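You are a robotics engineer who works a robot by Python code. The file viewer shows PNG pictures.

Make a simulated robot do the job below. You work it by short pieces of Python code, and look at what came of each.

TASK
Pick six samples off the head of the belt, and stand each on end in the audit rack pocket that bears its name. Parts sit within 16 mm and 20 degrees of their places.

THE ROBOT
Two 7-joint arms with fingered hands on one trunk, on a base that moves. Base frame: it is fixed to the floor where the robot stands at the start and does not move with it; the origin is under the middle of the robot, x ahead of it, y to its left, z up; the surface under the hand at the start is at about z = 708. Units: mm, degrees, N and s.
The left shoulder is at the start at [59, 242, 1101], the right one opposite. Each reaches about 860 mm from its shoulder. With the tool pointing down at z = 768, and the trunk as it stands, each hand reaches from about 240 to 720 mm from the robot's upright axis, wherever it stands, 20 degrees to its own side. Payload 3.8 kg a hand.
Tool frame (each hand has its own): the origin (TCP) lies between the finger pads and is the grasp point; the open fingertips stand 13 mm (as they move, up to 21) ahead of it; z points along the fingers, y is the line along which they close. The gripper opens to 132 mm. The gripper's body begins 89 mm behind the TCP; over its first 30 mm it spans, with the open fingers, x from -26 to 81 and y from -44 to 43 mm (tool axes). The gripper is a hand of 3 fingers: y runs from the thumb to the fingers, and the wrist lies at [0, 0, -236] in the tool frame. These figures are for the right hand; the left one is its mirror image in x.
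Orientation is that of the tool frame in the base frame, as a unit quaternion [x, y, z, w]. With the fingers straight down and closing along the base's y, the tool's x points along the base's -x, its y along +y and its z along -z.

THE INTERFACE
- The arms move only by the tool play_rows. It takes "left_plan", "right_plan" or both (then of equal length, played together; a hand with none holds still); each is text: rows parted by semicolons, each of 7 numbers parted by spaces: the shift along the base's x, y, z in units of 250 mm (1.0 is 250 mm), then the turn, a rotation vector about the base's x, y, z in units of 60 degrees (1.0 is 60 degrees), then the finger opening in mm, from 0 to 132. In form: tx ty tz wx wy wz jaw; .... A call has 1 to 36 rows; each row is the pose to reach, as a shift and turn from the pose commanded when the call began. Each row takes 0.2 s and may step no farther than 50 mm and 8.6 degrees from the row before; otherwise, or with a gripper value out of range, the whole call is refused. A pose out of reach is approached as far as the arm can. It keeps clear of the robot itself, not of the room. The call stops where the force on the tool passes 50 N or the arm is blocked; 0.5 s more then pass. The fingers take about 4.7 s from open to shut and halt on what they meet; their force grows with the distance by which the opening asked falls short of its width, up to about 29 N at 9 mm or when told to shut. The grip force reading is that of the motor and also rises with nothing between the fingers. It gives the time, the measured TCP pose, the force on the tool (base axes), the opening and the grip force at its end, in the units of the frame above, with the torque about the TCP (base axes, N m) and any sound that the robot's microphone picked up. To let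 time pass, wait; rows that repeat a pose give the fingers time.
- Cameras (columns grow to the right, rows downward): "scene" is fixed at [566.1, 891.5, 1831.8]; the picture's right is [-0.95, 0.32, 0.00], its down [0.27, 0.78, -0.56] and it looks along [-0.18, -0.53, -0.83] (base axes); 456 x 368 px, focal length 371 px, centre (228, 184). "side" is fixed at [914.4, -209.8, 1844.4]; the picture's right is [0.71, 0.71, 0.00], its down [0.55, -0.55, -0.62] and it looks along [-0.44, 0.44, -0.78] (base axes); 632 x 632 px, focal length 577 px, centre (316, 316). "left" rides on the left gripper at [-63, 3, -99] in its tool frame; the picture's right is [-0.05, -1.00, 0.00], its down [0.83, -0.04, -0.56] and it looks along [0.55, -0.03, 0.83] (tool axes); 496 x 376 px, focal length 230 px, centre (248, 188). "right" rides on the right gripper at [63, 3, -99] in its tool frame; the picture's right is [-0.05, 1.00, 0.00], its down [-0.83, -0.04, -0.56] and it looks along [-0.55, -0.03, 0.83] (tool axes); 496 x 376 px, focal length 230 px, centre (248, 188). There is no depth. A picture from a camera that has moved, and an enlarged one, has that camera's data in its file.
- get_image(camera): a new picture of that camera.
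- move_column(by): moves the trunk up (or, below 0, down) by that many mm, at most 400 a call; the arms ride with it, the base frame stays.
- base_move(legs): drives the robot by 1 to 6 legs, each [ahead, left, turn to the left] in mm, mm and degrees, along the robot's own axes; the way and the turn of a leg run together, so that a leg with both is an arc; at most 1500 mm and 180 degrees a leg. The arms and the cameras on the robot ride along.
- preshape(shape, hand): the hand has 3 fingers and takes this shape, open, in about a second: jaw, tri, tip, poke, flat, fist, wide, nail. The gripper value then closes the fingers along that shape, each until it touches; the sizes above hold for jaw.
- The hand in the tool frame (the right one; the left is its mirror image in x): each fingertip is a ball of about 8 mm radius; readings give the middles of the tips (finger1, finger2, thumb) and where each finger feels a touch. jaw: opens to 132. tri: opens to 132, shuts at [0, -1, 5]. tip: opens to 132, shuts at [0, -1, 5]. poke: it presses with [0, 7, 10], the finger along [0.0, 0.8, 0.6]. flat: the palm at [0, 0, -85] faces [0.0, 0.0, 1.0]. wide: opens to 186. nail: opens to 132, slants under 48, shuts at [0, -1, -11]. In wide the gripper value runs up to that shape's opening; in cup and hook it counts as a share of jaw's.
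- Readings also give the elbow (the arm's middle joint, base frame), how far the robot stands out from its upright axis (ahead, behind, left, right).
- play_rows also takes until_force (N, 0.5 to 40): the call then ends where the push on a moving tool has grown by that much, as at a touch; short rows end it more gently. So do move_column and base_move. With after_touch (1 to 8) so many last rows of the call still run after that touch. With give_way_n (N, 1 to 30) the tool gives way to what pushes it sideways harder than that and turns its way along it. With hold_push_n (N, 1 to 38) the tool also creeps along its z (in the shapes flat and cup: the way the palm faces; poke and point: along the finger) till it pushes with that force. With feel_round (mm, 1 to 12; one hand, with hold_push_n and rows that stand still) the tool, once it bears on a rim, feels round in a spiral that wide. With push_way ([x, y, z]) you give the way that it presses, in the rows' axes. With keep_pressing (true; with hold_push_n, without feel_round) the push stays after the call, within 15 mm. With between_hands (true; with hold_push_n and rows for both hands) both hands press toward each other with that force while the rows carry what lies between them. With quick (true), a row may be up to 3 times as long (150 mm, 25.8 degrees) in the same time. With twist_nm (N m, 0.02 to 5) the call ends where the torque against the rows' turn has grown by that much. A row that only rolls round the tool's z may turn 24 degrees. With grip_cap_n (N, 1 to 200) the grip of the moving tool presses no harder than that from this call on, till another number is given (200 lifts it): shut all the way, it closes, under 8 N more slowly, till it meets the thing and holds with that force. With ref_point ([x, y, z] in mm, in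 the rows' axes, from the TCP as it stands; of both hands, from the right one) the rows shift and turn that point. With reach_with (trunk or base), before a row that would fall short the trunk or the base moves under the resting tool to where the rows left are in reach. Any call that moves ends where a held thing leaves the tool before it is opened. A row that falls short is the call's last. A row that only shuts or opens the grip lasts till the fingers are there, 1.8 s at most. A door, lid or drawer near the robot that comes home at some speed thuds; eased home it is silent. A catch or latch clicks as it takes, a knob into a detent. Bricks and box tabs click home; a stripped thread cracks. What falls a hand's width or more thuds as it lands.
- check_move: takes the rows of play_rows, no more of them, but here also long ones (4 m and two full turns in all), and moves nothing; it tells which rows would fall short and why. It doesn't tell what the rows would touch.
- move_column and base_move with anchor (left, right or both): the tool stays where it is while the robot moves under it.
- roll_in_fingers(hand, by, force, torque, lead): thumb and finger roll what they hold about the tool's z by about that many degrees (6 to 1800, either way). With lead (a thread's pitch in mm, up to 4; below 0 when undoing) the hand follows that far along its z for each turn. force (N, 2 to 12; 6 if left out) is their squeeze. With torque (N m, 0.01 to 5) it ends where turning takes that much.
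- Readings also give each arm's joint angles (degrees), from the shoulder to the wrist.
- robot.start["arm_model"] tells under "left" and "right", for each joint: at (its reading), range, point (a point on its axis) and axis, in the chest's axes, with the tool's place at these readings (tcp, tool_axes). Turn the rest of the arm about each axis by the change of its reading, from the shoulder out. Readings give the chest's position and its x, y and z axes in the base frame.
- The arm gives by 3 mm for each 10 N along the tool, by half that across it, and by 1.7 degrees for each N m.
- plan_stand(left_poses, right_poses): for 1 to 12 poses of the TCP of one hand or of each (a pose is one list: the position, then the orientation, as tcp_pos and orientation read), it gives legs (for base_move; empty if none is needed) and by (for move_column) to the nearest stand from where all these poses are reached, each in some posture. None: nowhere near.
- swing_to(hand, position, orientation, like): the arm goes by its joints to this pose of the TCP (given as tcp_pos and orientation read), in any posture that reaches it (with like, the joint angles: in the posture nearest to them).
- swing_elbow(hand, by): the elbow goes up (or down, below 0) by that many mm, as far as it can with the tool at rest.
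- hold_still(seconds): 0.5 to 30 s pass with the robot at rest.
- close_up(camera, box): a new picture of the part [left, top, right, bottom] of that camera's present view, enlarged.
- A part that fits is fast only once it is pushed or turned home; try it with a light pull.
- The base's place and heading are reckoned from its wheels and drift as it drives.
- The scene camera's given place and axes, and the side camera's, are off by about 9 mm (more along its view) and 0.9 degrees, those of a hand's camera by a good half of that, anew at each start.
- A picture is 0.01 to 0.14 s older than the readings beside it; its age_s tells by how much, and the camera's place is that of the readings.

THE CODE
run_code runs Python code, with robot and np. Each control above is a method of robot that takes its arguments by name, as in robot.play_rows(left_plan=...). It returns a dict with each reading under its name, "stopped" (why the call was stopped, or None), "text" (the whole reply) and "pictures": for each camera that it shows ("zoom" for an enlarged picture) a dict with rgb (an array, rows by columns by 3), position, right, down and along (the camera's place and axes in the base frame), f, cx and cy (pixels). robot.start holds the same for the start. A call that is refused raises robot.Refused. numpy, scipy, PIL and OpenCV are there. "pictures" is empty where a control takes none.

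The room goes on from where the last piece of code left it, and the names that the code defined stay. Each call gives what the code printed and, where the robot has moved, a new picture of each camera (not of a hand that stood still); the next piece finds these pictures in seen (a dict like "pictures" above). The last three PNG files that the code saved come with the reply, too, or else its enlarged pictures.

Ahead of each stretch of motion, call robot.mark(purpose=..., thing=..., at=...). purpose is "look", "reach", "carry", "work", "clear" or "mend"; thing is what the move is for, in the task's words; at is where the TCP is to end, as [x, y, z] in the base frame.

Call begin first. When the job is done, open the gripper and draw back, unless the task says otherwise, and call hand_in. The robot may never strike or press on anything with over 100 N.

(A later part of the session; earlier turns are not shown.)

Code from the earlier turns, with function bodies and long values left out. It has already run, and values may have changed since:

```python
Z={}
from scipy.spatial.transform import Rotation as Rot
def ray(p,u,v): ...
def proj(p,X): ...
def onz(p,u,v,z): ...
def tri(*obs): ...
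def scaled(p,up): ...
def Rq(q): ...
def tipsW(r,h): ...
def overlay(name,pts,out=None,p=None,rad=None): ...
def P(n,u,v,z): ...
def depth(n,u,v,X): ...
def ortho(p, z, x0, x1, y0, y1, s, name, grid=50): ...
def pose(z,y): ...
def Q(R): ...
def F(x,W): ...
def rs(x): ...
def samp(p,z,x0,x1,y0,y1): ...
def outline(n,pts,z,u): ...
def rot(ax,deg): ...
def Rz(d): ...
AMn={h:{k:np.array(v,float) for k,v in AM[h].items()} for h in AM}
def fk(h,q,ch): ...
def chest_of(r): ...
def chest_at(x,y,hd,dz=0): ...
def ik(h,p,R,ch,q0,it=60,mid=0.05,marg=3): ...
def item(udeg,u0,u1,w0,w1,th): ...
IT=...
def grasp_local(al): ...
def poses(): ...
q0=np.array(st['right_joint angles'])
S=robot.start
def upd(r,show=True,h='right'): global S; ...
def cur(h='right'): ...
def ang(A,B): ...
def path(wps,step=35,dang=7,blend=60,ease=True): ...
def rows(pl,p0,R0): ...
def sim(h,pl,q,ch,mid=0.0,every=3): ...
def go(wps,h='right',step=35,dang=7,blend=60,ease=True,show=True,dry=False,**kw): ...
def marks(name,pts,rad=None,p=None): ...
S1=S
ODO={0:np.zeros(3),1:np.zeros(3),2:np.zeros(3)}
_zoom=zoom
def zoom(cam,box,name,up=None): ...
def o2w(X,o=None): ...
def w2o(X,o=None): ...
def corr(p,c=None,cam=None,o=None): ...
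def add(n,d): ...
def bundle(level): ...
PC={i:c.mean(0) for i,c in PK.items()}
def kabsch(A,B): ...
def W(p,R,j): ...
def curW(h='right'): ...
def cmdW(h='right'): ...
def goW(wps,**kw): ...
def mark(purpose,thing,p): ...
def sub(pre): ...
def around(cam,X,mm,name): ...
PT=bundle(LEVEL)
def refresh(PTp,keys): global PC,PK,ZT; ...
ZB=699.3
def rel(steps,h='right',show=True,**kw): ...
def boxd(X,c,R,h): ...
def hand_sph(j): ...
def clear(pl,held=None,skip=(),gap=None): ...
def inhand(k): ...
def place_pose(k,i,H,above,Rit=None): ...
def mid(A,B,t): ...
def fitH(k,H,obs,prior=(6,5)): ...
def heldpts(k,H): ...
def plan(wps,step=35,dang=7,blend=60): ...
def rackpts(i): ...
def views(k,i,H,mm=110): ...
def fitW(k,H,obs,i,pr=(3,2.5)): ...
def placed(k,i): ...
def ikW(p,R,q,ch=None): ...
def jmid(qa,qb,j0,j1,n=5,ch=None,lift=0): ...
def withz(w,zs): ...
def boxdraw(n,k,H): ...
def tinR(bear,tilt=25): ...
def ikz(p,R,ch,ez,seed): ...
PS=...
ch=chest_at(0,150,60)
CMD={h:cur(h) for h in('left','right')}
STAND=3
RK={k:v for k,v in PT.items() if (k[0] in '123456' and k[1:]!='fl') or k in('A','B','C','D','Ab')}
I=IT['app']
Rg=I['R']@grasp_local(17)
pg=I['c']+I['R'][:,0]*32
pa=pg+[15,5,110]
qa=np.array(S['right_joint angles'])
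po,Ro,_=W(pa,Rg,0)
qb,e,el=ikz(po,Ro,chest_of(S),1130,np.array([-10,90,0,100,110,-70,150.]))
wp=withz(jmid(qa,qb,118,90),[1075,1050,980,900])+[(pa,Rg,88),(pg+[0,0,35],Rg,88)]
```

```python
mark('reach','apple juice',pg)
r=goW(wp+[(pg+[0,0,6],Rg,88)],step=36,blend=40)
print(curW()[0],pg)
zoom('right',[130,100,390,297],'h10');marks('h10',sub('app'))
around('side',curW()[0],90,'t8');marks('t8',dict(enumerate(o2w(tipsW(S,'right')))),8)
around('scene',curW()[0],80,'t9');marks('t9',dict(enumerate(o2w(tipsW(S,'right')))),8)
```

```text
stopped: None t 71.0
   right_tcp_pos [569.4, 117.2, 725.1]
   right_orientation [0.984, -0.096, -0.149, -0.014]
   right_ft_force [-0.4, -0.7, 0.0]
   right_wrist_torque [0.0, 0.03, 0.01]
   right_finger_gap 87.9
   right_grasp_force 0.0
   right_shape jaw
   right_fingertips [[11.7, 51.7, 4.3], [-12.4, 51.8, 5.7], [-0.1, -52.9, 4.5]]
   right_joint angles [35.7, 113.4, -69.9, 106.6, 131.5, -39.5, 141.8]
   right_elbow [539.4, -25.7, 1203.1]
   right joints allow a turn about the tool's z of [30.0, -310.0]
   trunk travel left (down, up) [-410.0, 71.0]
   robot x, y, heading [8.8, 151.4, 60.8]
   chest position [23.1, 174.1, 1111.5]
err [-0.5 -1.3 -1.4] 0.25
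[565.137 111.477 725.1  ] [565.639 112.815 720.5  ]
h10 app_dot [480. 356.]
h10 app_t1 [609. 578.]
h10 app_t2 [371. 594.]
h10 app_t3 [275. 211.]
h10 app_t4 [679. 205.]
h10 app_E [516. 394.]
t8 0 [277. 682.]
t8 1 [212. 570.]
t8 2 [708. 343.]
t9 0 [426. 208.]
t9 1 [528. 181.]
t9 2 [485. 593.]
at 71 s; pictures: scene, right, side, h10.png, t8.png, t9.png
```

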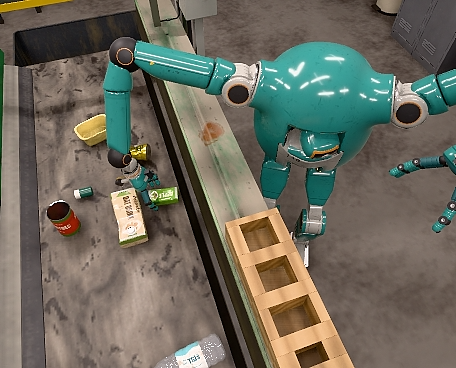

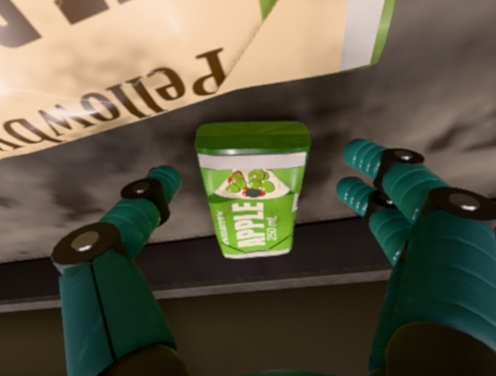

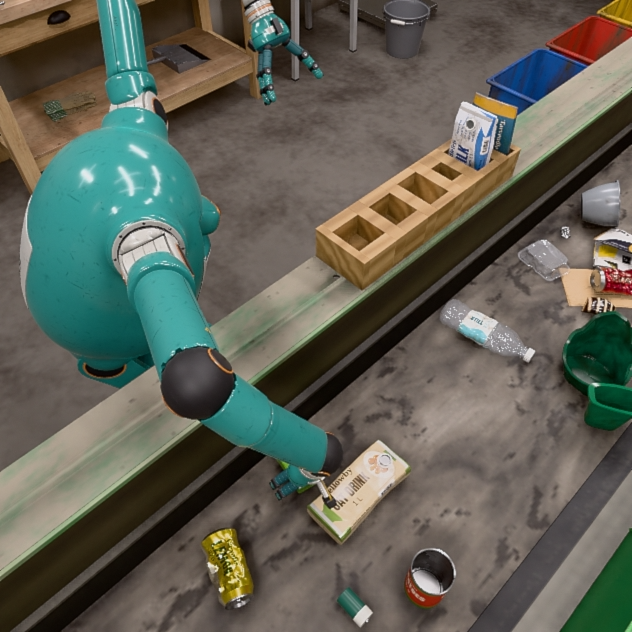

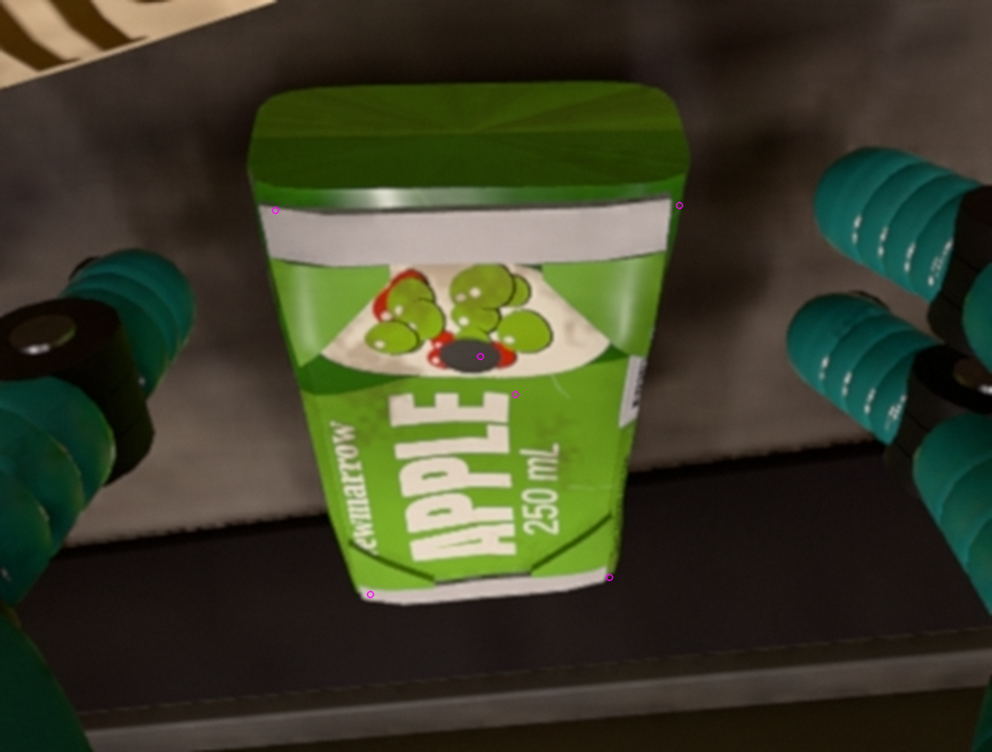

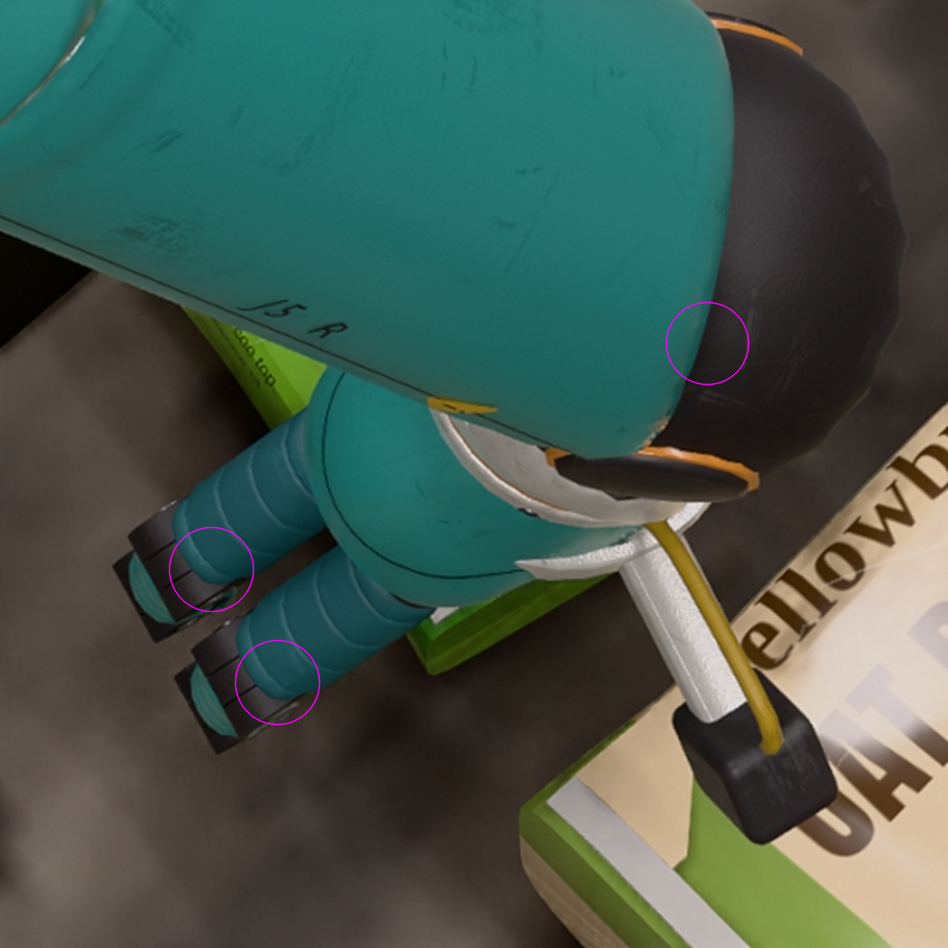

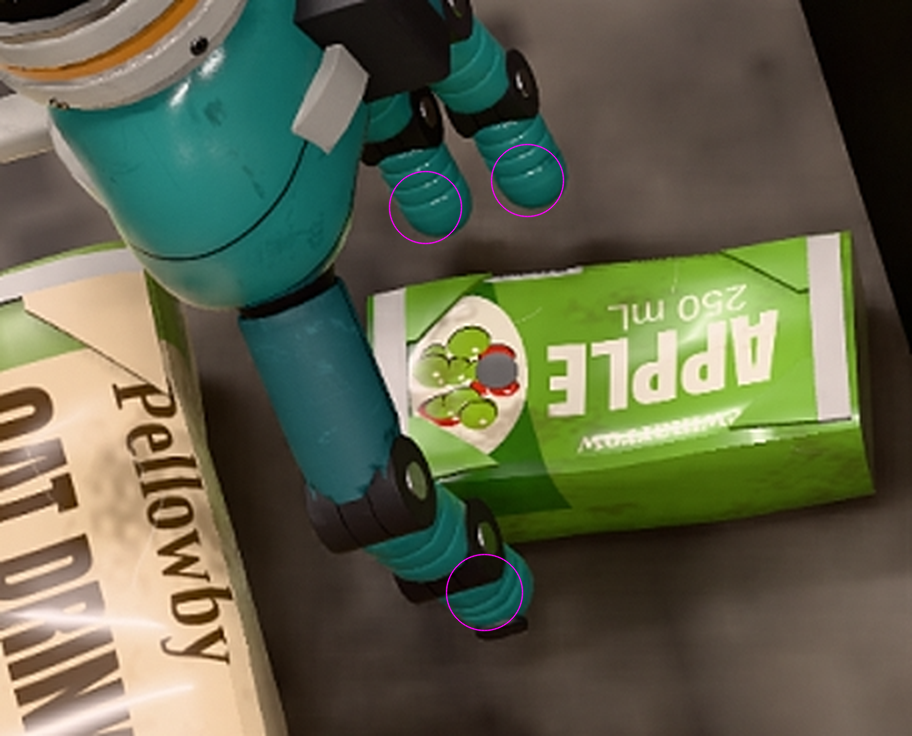

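```python
r=rel([([0.7,1,-3],82),([1.5,2,-6],75),([1.5,2,-6],38)],grip_cap_n=10)
H=inhand('app')
zoom('right',[130,100,390,297],'h11');marks('h11',heldpts('app',H))
around('scene',curW()[0],80,'t9');marks('t9',heldpts('app',H))
```

```text
stopped: None t 72.9
   right_tcp_pos [570.6, 120.0, 719.5]
   right_orientation [0.984, -0.096, -0.148, -0.015]
   right_ft_force [0.0, 0.3, -0.1]
   right_wrist_torque [0.0, 0.02, -0.04]
   right_finger_gap 49.4
   right_grasp_force 9.4
   right_shape jaw
   right_fingertips [[12.0, 30.9, 4.7], [-10.8, 31.5, 5.3], [0.4, -34.7, 4.4]]
   right_touch [[10.7, 25.0, 4.2], [-12.0, 26.0, 5.3], [0.7, -28.1, 3.4]]
   right_joint angles [35.7, 112.3, -69.6, 105.7, 130.6, -39.7, 142.5]
   right_elbow [541.0, -23.4, 1195.0]
   right joints allow a turn about the tool's z of [30.0, -310.0]
   trunk travel left (down, up) [-410.0, 71.0]
   robot x, y, heading [8.8, 151.4, 60.8]
   chest position [23.1, 174.1, 1111.5]
h11 app_dot [504. 398.]
h11 app_t1 [627. 610.]
h11 app_t2 [385. 627.]
h11 app_t3 [298. 255.]
h11 app_t4 [713. 250.]
h11 app_E [539. 434.]
t9 app_dot [488. 346.]
t9 app_t1 [824. 212.]
t9 app_t2 [836. 393.]
t9 app_t3 [373. 464.]
t9 app_t4 [368. 270.]
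t9 app_E [537. 322.]
at 73 s; pictures: scene, right, side, h11.png, t9.png
```

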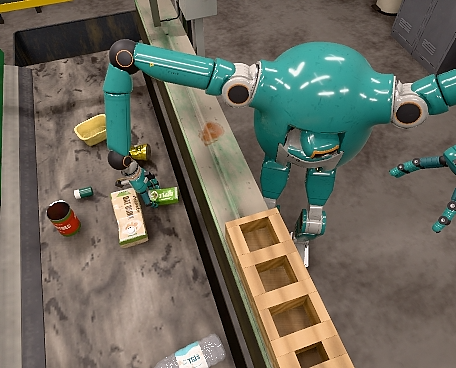

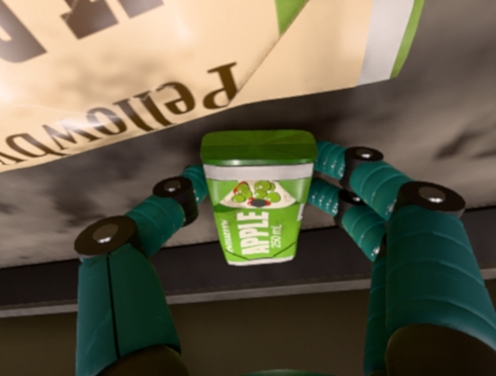

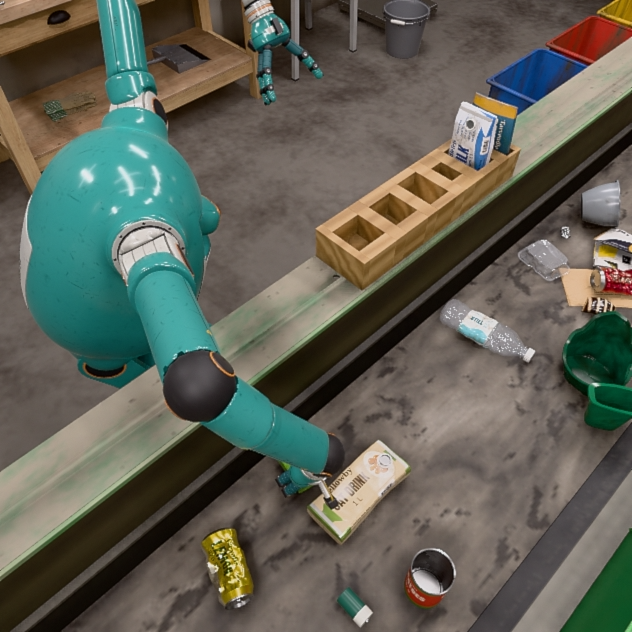

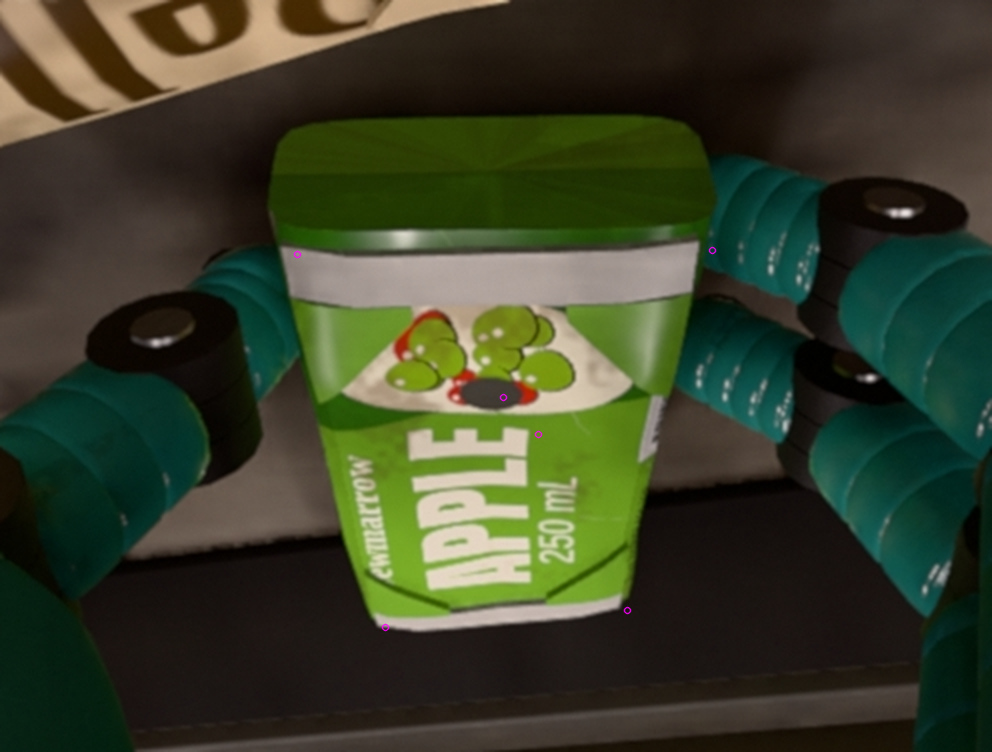

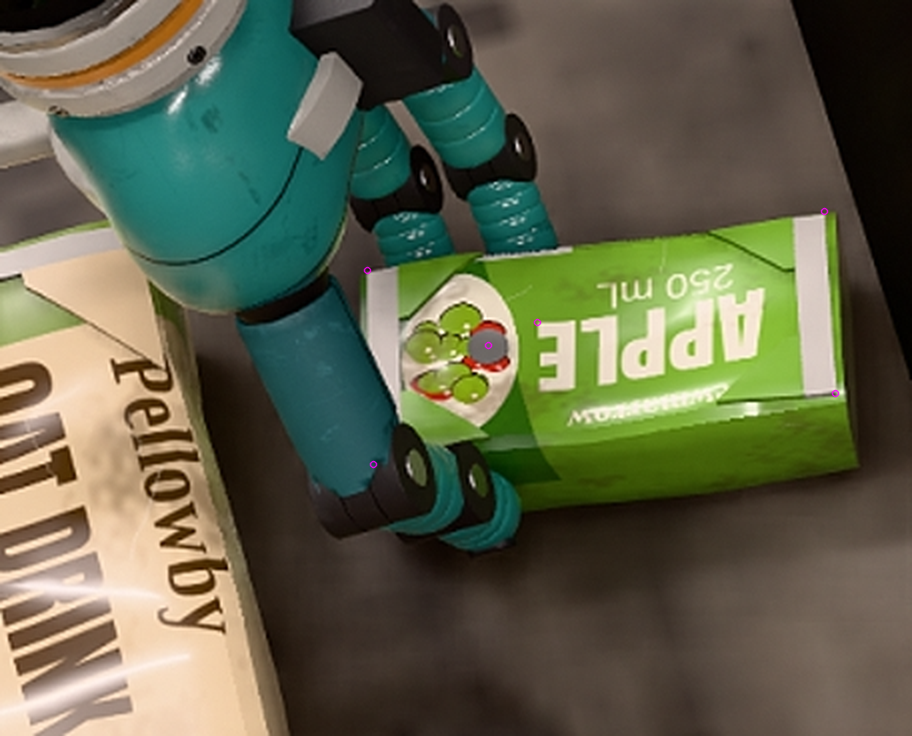

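```python
H=fitH('app',H,{'h11':dict(dot=(492,393),E=(528,428),t1=(621,606),t2=(378,625),t3=(281,246),t4=(701,239))},prior=(4,.7))
pp,Rp=place_pose('app',4,H,15);pp+=[0,-2,0];p,R=cmdW()
pa=p+[35,10,90];qa=ikW(pa,R,S['right_joint angles'])[0]
pb=pp+[25,-25,20];qb=ikW(pb,Rp,[100,50,-55,90,40,-50,145])[0];print(qa,qb)
wp=[(pa,R,38)]+withz(jmid(qa,qb,38,38),[915,1010,1080,1105])+[(pb,Rp,38),(pp,Rp,38)]
pl=goW(wp+[(pp-[0,0,72],Rp,38)],dry=True,step=38,blend=40);clear(plan(wp,10,1.75,40),('app',H),['app'],52);clear(pl,None,['app'],52)
```

```text
dH [ 1.583 -1.565 -0.454  0.102 -0.003 -0.196] res mm [ 0.  -0.3  0.1  0.   0.1  0.1 -0.1 -0.1  0.   0.1 -0.   0.1]
[ 39.561 121.861 -65.085 103.558 138.359 -52.737 138.429] [ 99.342  49.798 -56.265  93.482  37.461 -46.452 142.131]
30 rows
   2 [597. 130. 788.] [ 39. 120. -67. 105. 136. -49. 139.] 0.0 elb [ 523.  -28. 1235.] wr [ 665.  116. 1015.]
   5 [611. 193. 871.] [ 46. 124. -56. 105. 134. -59. 138.] 0.0 elb [ 511.  -31. 1256.] wr [ 665.  172. 1100.]
   8 [613. 278. 941.] [ 51. 118. -41. 103. 126. -69. 139.] 0.0 elb [ 523.  -24. 1239.] wr [ 649.  239. 1171.]
   11 [ 609.  371. 1001.] [ 62. 101. -27.  99. 109. -84. 143.] 0.0 elb [ 560.   19. 1174.] wr [ 626.  306. 1228.]
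   14 [ 589.  469. 1048.] [ 79.  85. -28.  96.  94. -90. 141.] 0.0 elb [ 575.   98. 1138.] wr [ 589.  370. 1262.]
   17 [ 558.  567. 1084.] [ 89.  73. -32.  92.  82. -86. 135.] 0.0 elb [ 567.  172. 1129.] wr [ 546.  431. 1277.]
   20 [ 504.  662. 1101.] [ 93.  62. -36.  92.  69. -74. 131.] 0.0 elb [ 548.  230. 1115.] wr [ 487.  486. 1258.]
   23 [ 423.  734. 1105.] [ 93.  52. -41.  95.  50. -61. 132.] 0.0 elb [ 522.  275. 1089.] wr [ 411.  524. 1212.]
   26 [ 346.  794. 1081.] [ 92.  40. -46.  90.  32. -50. 134.] 0.0 elb [ 480.  320. 1055.] wr [ 345.  568. 1150.]
   29 [ 339.  801. 1013.] [ 86.  37. -48.  88.  23. -46. 137.] 0.0 elb [ 470.  316. 1014.] wr [ 338.  575. 1082.]
every row is in reach
right fingertips at the last pose, as now bent (base frame): [[370.0, 809.0, 1022.0], [371.0, 802.0, 999.0], [304.0, 805.0, 1011.0]]
clearance {('hand', 'belt'): (4.2, 0), ('hand', 'oat'): (23.4, 3), ('item', 'rail'): (9.3, 0), ('item', 'belt'): (5.5, 0), ('item', 'oat'): (7.5, 5), ('item', 'rack'): (14.9, 97), ('hand', 'milk'): (42.1, 97), ('item', 'milk'): (43.5, 97)}
clearance {('hand', 'belt'): (12.5, 0), ('hand', 'oat'): (23.8, 1), ('hand', 'milk'): (42.1, 29), ('hand', 'rack'): (4.9, 29), ('arm', 'rack'): (13.2, 29)}
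at 73 s; pictures: scene, side
```

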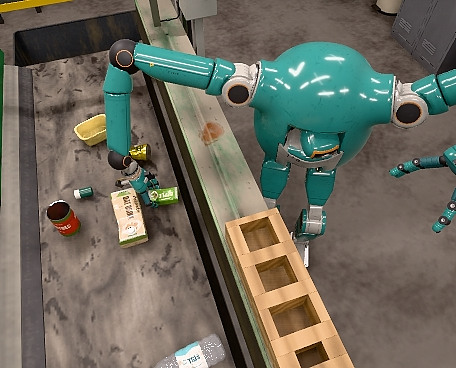

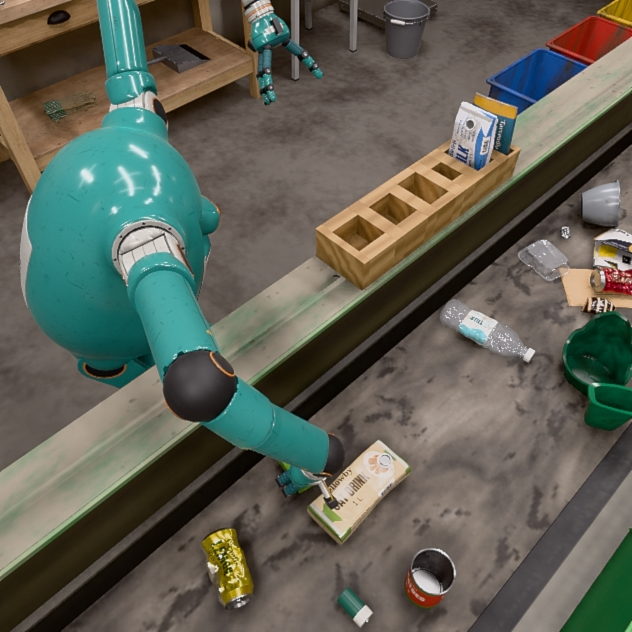

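```python
def trace(wps,q=None):
    q=np.array(S['right_joint angles']) if q is None else q;ch=chest_of(S);Qs=[];em=0
    for p_,R_,j in plan(wps,38,7,40):
        q,e,a,pts=ik('right',p_,R_,ch,q,it=6,mid=0);Qs.append(q);em=max(em,e)
    Qs=np.array(Qs);return 'elb',pts[3].round(),'max',Qs.max(0).round(),'min',Qs.min(0).round(),round(em,1)
pa=p+[14,5,85]
for ts,zs in [((.2,.45,.75),(930,1040,1100)),((.35,.65,.9),(930,1040,1100)),((.45,.8,.95),(930,1040,1100)),((.3,.6,.9),(880,980,1100))]:
    wp=[(pa,R,38)]+[([x,y,z],mid(R,Rp,t),38) for (x,y),z,t in zip([(600,300),(580,500),(490,690)],zs,ts)]+[(pb,Rp,38),(pp,Rp,38)]
    print(ts,zs,*trace(wp+[(pp-[0,0,72],Rp,38)]))
```

```text
(0.2, 0.45, 0.75) (930, 1040, 1100) elb [ 473.  315. 1022.] max [ 94. 125. -23. 112. 136. -41. 166.] min [ 36.  38. -69.  88.  23. -85. 136.] 0.0
(0.35, 0.65, 0.9) (930, 1040, 1100) elb [ 466.  316. 1007.] max [ 91. 130. -14. 121. 136. -37. 154.] min [ 36.  36. -69.  88.  23. -64. 131.] 0.0
(0.45, 0.8, 0.95) (930, 1040, 1100) elb [ 463.  316. 1001.] max [ 90. 133.  -8. 126. 136. -17. 151.] min [ 30.  35. -69.  88.  23. -54. 126.] 0.0
(0.3, 0.6, 0.9) (880, 980, 1100) elb [ 471.  316. 1017.] max [ 93. 125. -28. 119. 136. -40. 161.] min [ 36.  37. -69.  88.  23. -61. 134.] 0.0
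at 73 s; pictures: none, as the robot has not moved
```

```python
wp=[(pa,R,38)]+[([x,y,z],mid(R,Rp,t),38) for (x,y),z,t in zip([(600,300),(575,500),(490,690)],(890,1000,1105),(.2,.47,.77))]+[(pb,Rp,38),(pp,Rp,38)]
print(*trace(wp+[(pp-[0,0,72],Rp,38)]));clear(plan(wp,10,1.75,40),('app',H),['app'],52)
def ok(wps,**kw):
    t=robot.check_move(right_plan=rows(plan(wps,**kw),*CMD['right']))['text'];print(t.split('\n')[0]);return t.startswith('every row')
assert ok(wp,step=36,blend=40)
mark('carry','apple juice',pp-[0,0,72])
r=goW(wp,step=36,blend=40)
views('app',4,H,80)
```

```text
elb [ 475.  315. 1026.] max [ 95. 124. -29. 112. 136. -41. 166.] min [ 36.  38. -69.  88.  23. -77. 137.] 0.0
clearance {('hand', 'belt'): (4.4, 0), ('hand', 'oat'): (25.2, 0), ('item', 'rail'): (8.7, 0), ('item', 'belt'): (5.7, 0), ('item', 'oat'): (17.4, 5), ('item', 'rack'): (14.9, 97), ('hand', 'milk'): (42.1, 97), ('item', 'milk'): (43.5, 97)}
every row is in reach
stopped: None t 79.1
   right_tcp_pos [338.4, 799.8, 1084.2]
   right_orientation [0.572, 0.565, 0.421, -0.419]
   right_ft_force [-0.5, -0.1, 0.6]
   right_wrist_torque [0.0, 0.0, -0.01]
   right_finger_gap 49.4
   right_grasp_force 10.0
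   right_shape jaw
   right_fingertips [[12.0, 30.9, 4.7], [-10.8, 31.5, 5.3], [0.4, -34.7, 4.4]]
   right_touch [[10.8, 24.6, 3.8], [-12.4, 26.2, 5.0], [0.4, -27.8, 3.7]]
   right_joint angles [94.8, 40.7, -50.2, 89.2, 31.6, -49.4, 138.0]
   right_elbow [480.5, 323.9, 1069.8]
   right joints allow a turn about the tool's z of [110.0, -360.0]
   trunk travel left (down, up) [-410.0, 71.0]
   robot x, y, heading [8.8, 151.4, 60.8]
   chest position [23.0, 173.9, 1112.0]
err [-0.5 -1.3 -0.4] 0.19
vS app_dot [466. 300.]
vS app_t1 [498. 744.]
vS app_t2 [262. 618.]
vS app_t3 [389.  88.]
vS app_t4 [624. 223.]
vS app_E [481. 368.]
vS 4mm [224. 688.]
vS 4mp [360. 594.]
vS 4pm [509. 854.]
vS 4pp [645. 756.]
vL app_dot [435. 737.]
vL app_t1 [344. 364.]
vL app_t2 [447. 252.]
vL app_E [422. 682.]
vL 4mm [456. 137.]
vL 4mp [688. 149.]
vL 4pm [316. 288.]
vL 4pp [521. 298.]
vH app_dot [470. 278.]
vH app_t1 [578. 474.]
vH app_t2 [366. 489.]
vH app_t3 [288. 147.]
vH app_t4 [653. 142.]
vH app_E [500. 312.]
vH 4mm [353. 517.]
vH 4mp [358. 385.]
vH 4pm [602. 508.]
vH 4pp [579. 376.]
at 79 s; pictures: scene, right, side, vS.png, vL.png, vH.png
```

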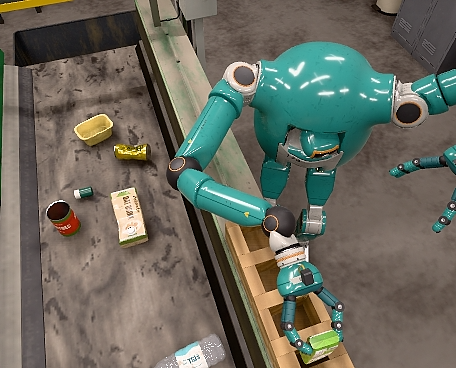

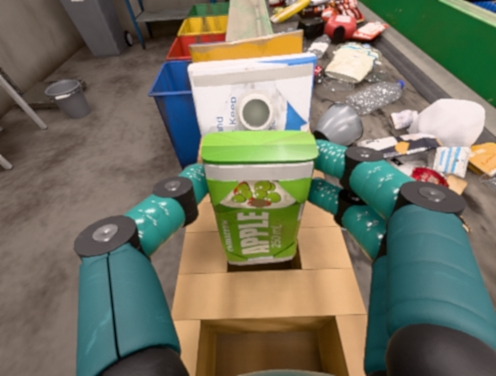

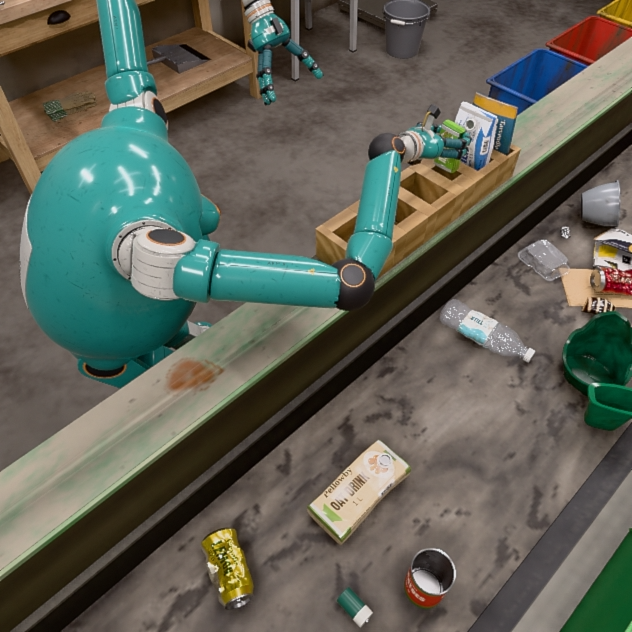

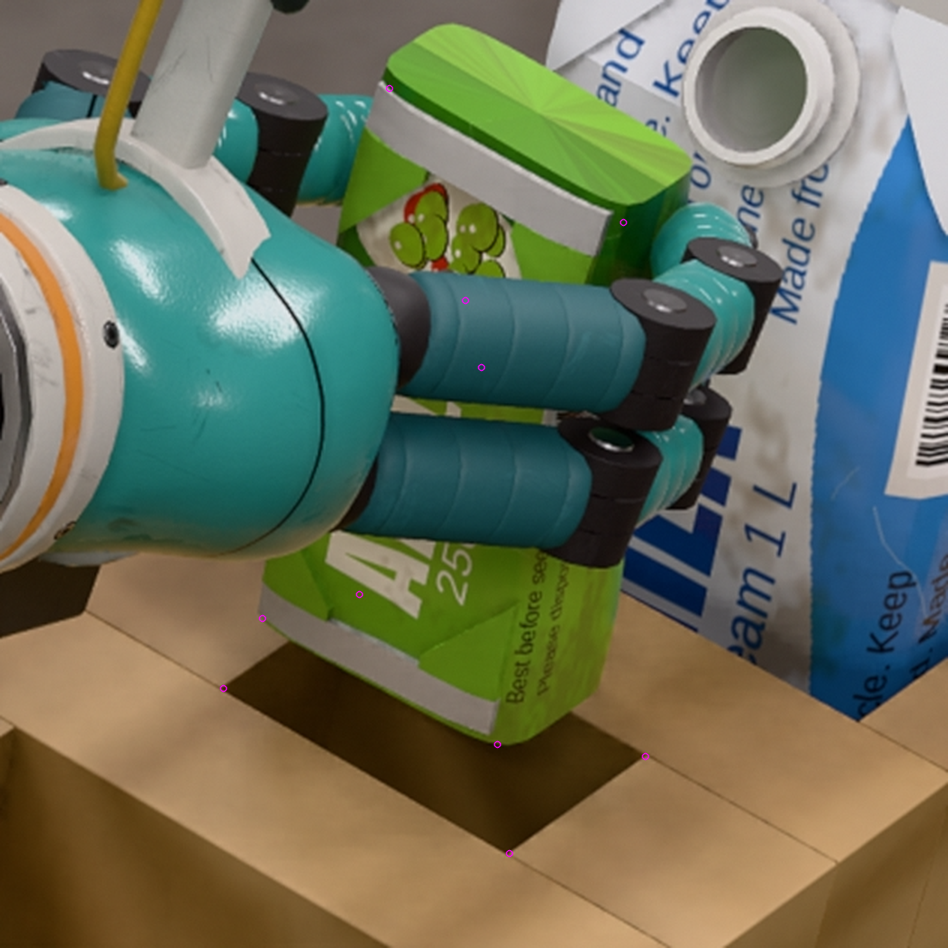

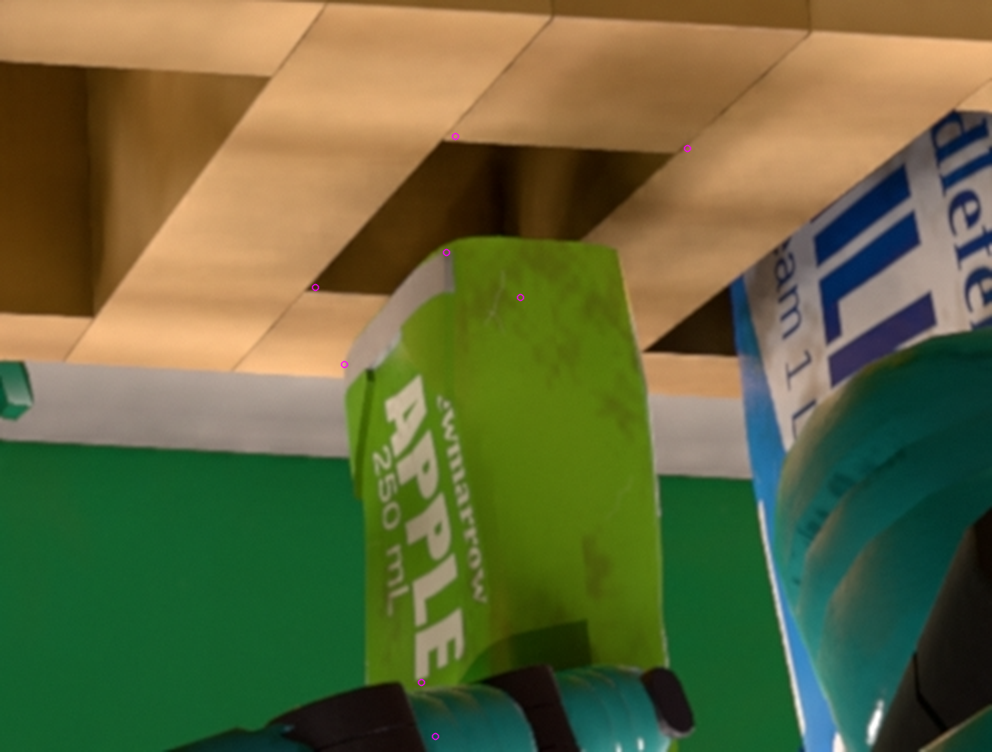

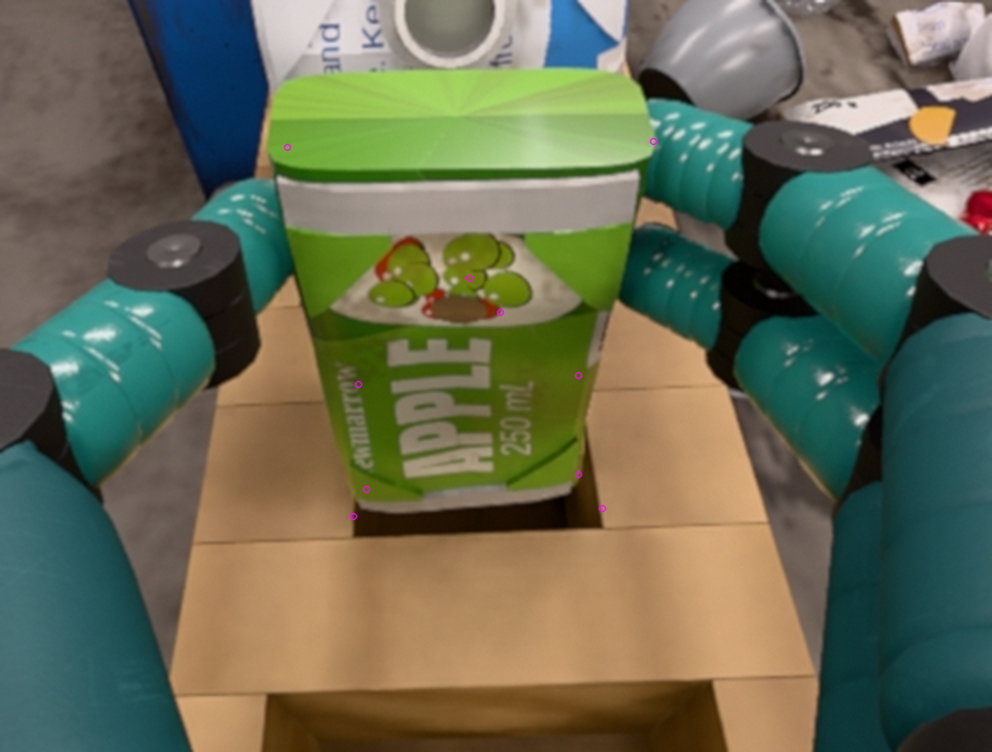

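```python
r_=robot.get_image(camera='right');print([k for k in r_])
c_=r_['pictures']['right']
p1_,R1_=np.array(S1['right_tcp_pos']),Rq(S1['right_orientation'])
M_=lambda c:np.stack([c['right'],c['down'],c['along']],1)
CT=R1_.T@(Z['h3']['position']-p1_);CR=R1_.T@M_(Z['h3'])
def fromcam(c):
    R=Rot.from_matrix(M_(c)@CR.T).as_matrix();return c['position']-R@CT,R
print(cur()[0],r_.get('right_tcp_pos'),fromcam(c_)[0],fromcam(Z['vH'])[0],ang(fromcam(c_)[1],cur()[1]),CMD['right'][0])
print(fromcam(Z['h11'])[0],fromcam(S['pictures']['right'])[0] if S['pictures'] else None)
```

```text
['stopped', 'text', 'taken', 'pictures']
[ 338.4  799.8 1084.2] None [ 337.751  796.176 1082.7  ] [ 337.751  796.176 1082.7  ] 0.12645508253238769 [ 338.855  801.135 1084.646]
[572.029 118.477 719.907] None
at 79 s; pictures: none, as the robot has not moved
```

```python
CT=np.array([63,3,-99.])
def tie(n):
    p,R=cur();Z[n]['position']=p+R@CT;Z[n]['right'],Z[n]['down'],Z[n]['along']=(R@CR).T
def zoom(cam,box,name,up=None):
    q=_zoom(cam,box,name,up);q['st']=STAND
    if cam=='right': tie(name)
    return q
tie('h11');tie('vH')
H=fitH('app',H,{'h11':dict(dot=(492,393),E=(528,428),t1=(621,606),t2=(378,625),t3=(281,246),t4=(701,239))},prior=(4,.7))
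He=fitW('app',H,{'vS':dict(t1=(493,735),t2=(262,617),t3=(381,81),t4=(611,212)),
'vL':{**dict(t2=(448,250),t1=(345,365),E=(419,676)),'4mm':(444,141),'4mp':(679,154),'4pm':(306,291)},
'vH':{**dict(dot=(461,308),E=(491,338),t1=(573,492),t2=(361,508),t3=(277,177),t4=(641,171)),'4mm':(354,536),'4pm':(605,528)}},4)
pp,Rp=place_pose('app',4,He,7);print(pp,curW()[0],cmdW()[0])
boxdraw('vS','app',He);boxdraw('vL','app',He)
pl=plan([(pp,Rp,38),(pp-[0,0,63],Rp,38)],5,7,4);clear(pl,None,['app'],52);print(*trace([(pp-[0,0,63],Rp,38)]))
```

```text
dH [-0.562 -0.313 -0.9    0.076 -0.001 -0.132] res mm [ 0.  -0.3  0.1  0.   0.1  0.1 -0.1 -0.1 -0.   0.1 -0.   0.1]
dH [ 0.599  0.259 -0.242 -0.389  0.154 -0.162] hand err [-2.154  2.037 -0.624  0.012 -0.326 -0.072] left [-1.265  1.21  -0.12 ] 
res mm [ 0.2  0.4 -0.5 -0.5 -0.4  0.2  0.2  0.3 -0.1 -0.2 -0.3 -0.1  0.5  0.7  0.2 -0.1 -0.3 -0.2  0.1 -0.  -0.2 -0.5  0.1 -0.2  0.1 -0.   0.2 -0.2 -0.2  0.3  0.1
  0.3  0.   0.2 -0.2  0.1]
bottom-pocket [-1.8 -2.2 14.3] centre-pocket [-2.5 -2.4 67.8] rot err [ 0.18 -0.78 -0.45]
[ 348.687  800.358 1076.88 ] [ 345.743  797.895 1084.2  ] [ 346.221  799.222 1084.646]
clearance {('hand', 'milk'): (40.7, 16), ('hand', 'rack'): (5.7, 16), ('arm', 'rack'): (22.2, 16)}
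elb [ 476.  315. 1029.] max [ 94.  40. -50.  89.  31. -44. 140.] min [ 88.  39. -51.  88.  25. -48. 138.] 0.0
at 79 s; pictures: vS.png, vL.png
```

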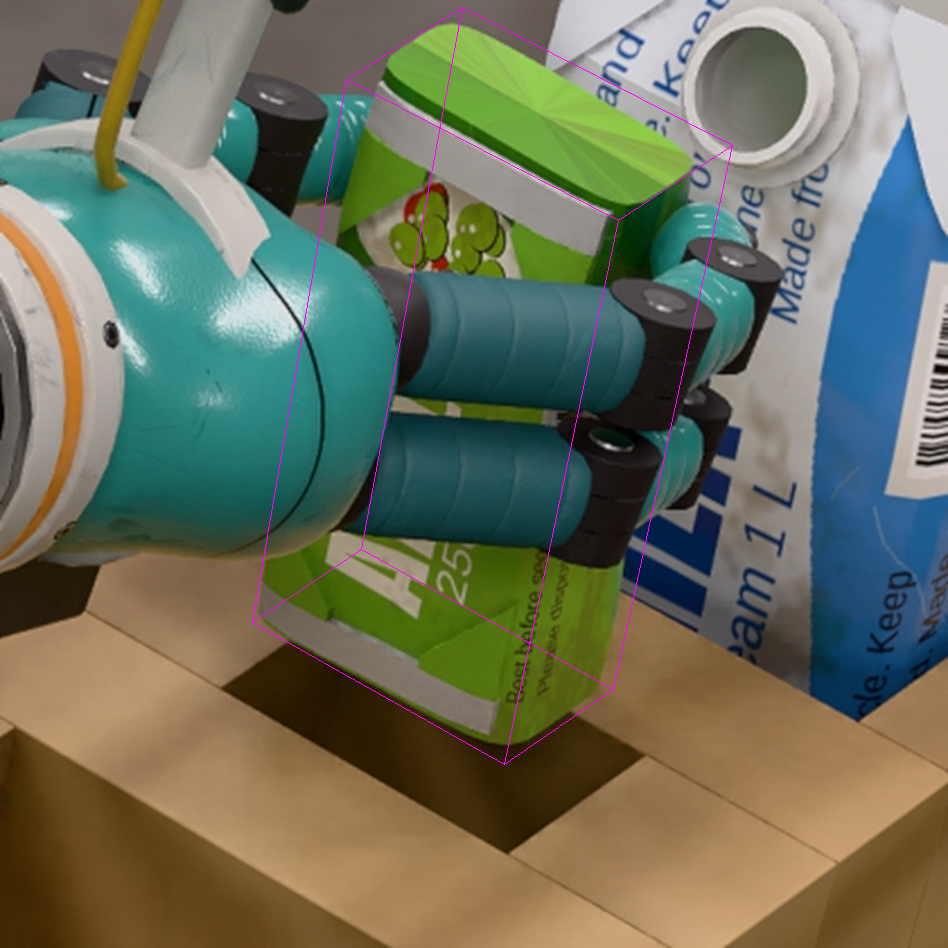

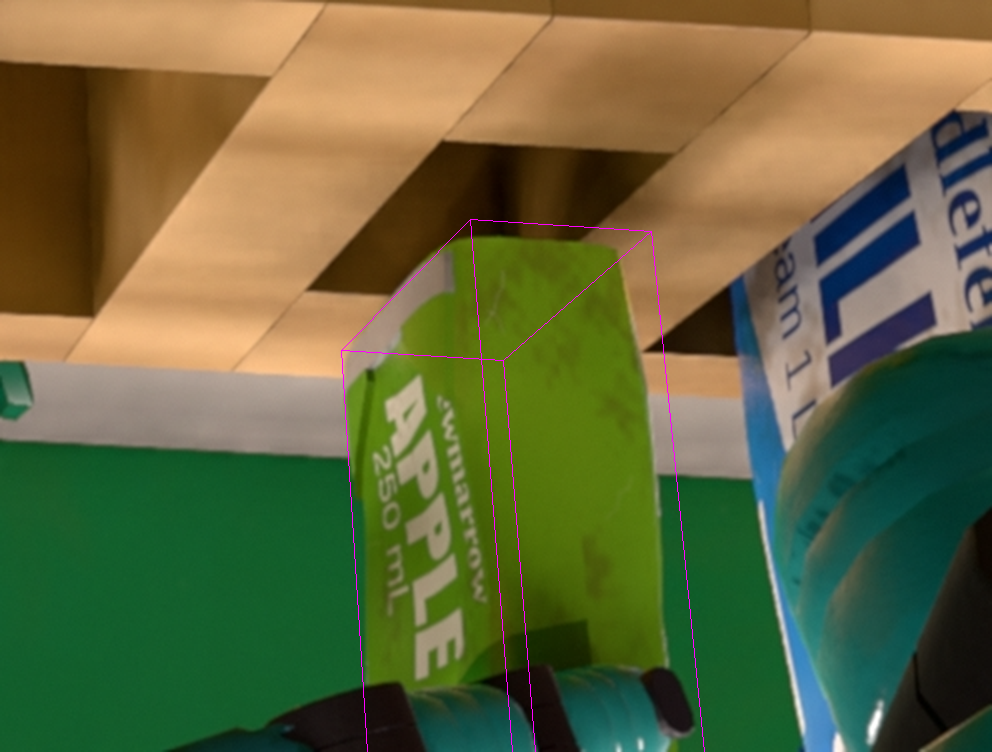

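```python
def target(k,i,He,above,extra=(0,0,0),Rit=None):
    pp,Rp=place_pose(k,i,He,above,Rit);pm,Rm=curW();pc,Rc=cmdW()
    return pc+(pp-pm)+extra,Rp@Rm.T@Rc
pp,Rp=target('app',4,He,7,(0,1.0,0))
r=goW([(pp,Rp,38),(pp-[0,0,67],Rp,38)],step=5,blend=3,ease=False,until_force=3)
p,R=curW();print(p,'bottom z',(p+R@He[0])[2]-IT['app']['L']/2)
around('side',PC[4]+[0,0,30],90,'vS');around('left',PC[4]+[0,-60,30],110,'vL');
```

```text
stopped: None t 82.6
   right_tcp_pos [342.0, 804.2, 1010.4]
   right_orientation [0.572, 0.567, 0.412, -0.425]
   right_ft_force [0.0, -0.1, 0.1]
   right_wrist_torque [0.0, -0.02, -0.01]
   right_finger_gap 49.4
   right_grasp_force 10.0
   right_shape jaw
   right_fingertips [[12.0, 30.9, 4.7], [-10.8, 31.5, 5.3], [0.4, -34.7, 4.4]]
   right_touch [[12.2, 24.5, 3.6], [-12.0, 26.0, 4.6], [0.9, -27.2, 4.1]]
   right_joint angles [87.8, 38.9, -51.9, 87.3, 24.9, -42.7, 140.5]
   right_elbow [476.6, 317.1, 1029.4]
   right joints allow a turn about the tool's z of [110.0, -360.0]
   trunk travel left (down, up) [-410.0, 71.0]
   robot x, y, heading [8.8, 151.4, 60.8]
   chest position [23.0, 174.0, 1111.9]
err [ 0.3 -0.4  0.1] 0.25
[ 349.417  802.233 1010.4  ] bottom z 925.8832188155496
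at 83 s; pictures: scene, right, side, vS.png, vL.png
```

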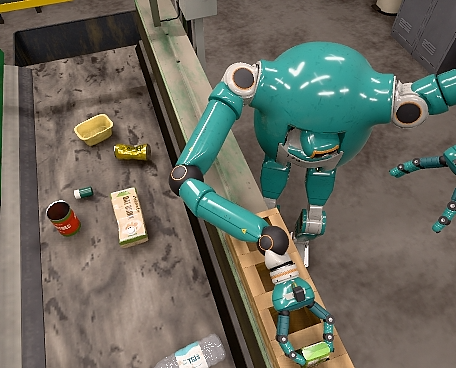

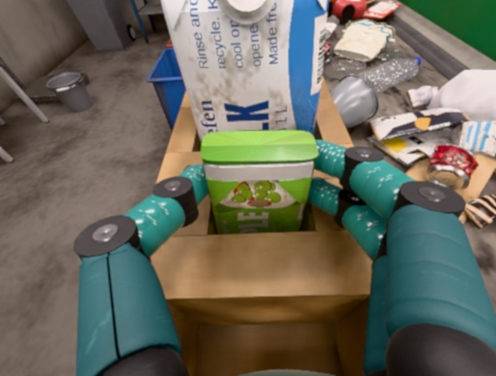

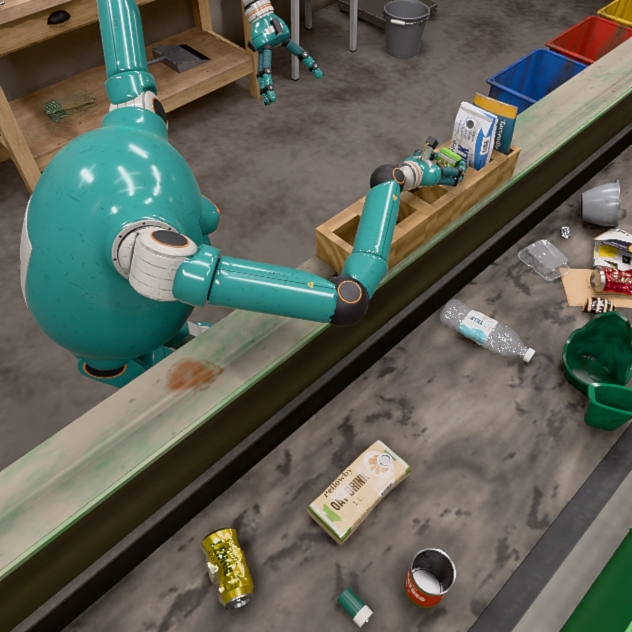

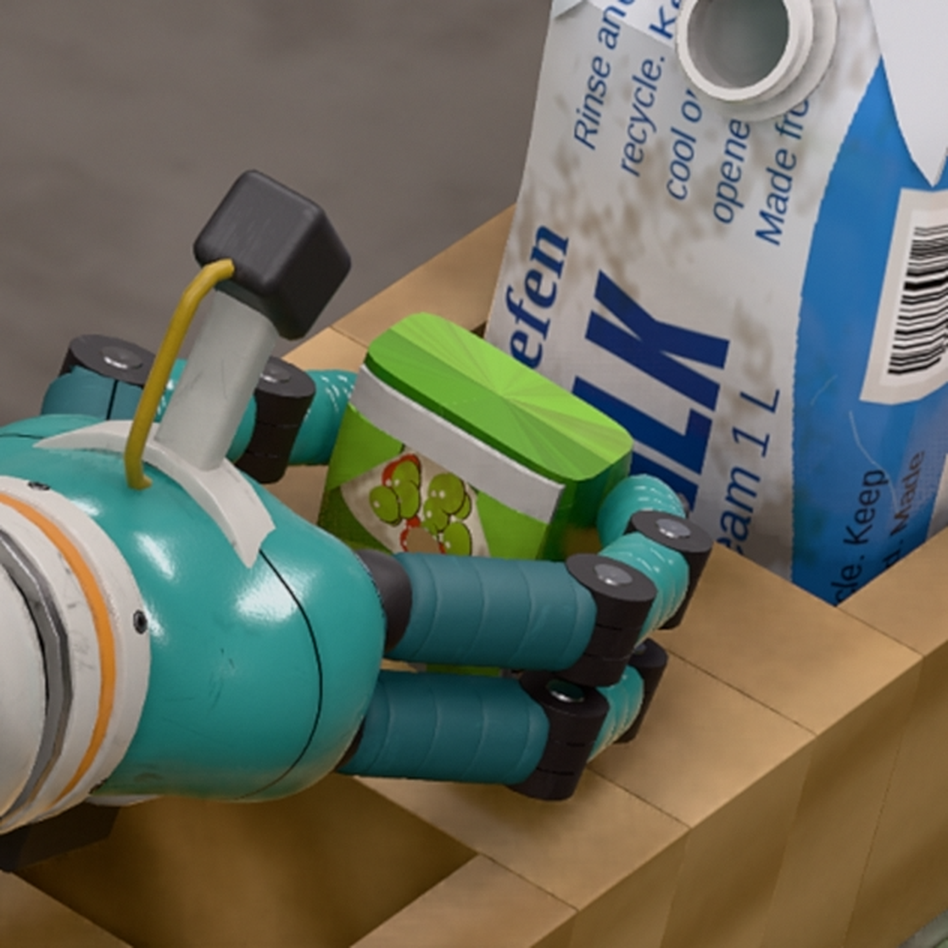

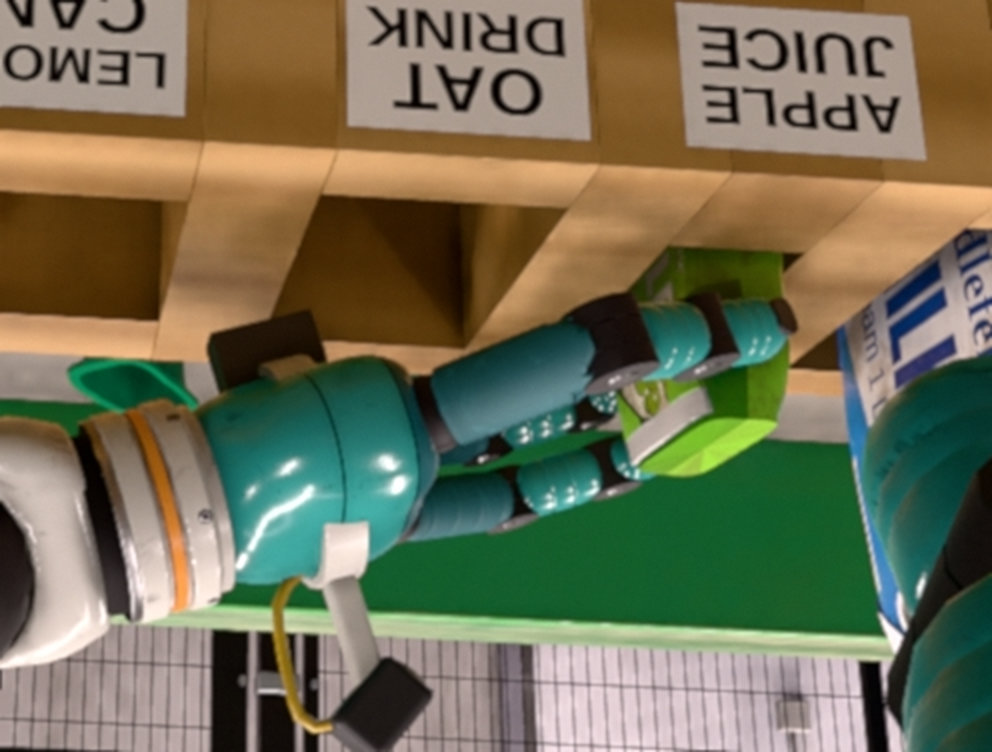

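```python
print('floors',depth('r3',427,221,PT['1mm'])[2],depth('r3',563,534,PT['2mm'])[2],depth('r4',478,293,PT['3mm'])[2],depth('r4',571,590,PT['4mm'])[2])
He2=fitW('app',He,{'vS':dict(t3=(360,365),t4=(562,484)),'vL':{**dict(t3=(712,412),t4=(636,463)),'4mm':(670,246),'4mp':(803,253),'3mm':(322,195),'3mp':(564,208),'3pp':(463,347)}},4)
```

```text
floors 929.3563033313565 922.5013015700765 909.6460649703133 929.2888530041126
dH [ 0.133 -0.476 -0.091  0.726  0.051  0.51 ] hand err [-1.323 -0.117  0.455  0.004  0.051  0.032] left [-1.393  1.665 -0.146] 
res mm [-0.3 -0.5  0.3  0.5  0.  -0.5 -0.1  0.4 -0.5 -0.1  0.2 -0.1 -0.3 -0.1  0.9 -0.1  0.1  0.5]
bottom-pocket [ -2.    1.6 -58.9] centre-pocket [-1.2  1.6 -5.4] rot err [-0.02  0.86  0.97]
at 83 s; pictures: none, as the robot has not moved
```

```python
p,R=cmdW();pb=p-R[:,2]*55+[0,0,25]
mark('clear','apple juice',pb)
r=rel([([0,0,0],76)],show=False);print(S['right_finger_gap'],S.get('right_touch'))
r=goW([(pb,R,90)],step=25,show=False);assert not r['stopped']
placed('app',4)
around('left',PC[4]+[0,0,30],90,'vL')
I=IT['oat'];Rg=I['R']@grasp_local(20);pg=I['c']+I['R'][:,0]*35;pg[2]=ZB+30
pa=pg+[-5,25,100]
wp=[([520,590,1050],mid(R,Rg,.35),105),([620,380,940],mid(R,Rg,.75),120),(pa,Rg,122),(pg,Rg,122)]
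print(*trace(wp));clear(plan(wp,10,1.75,40));ok(wp,step=36,blend=40)
```

```text
75.2 None
err [-1.  -0.8 -0.7] 0.25
elb [ 573.   55. 1105.] max [ 93.  95. -49. 105.  99. -52. 142.] min [ 64.  49. -70.  87.  32. -91.  76.] 0.0
clearance {('hand', 'rack'): (42.7, 2), ('hand', 'app'): (27.3, 0), ('hand', 'oat'): (11.4, 80), ('hand', 'belt'): (9.4, 80)}
every row is in reach
at 85 s; pictures: scene, right, side, vL.png
```

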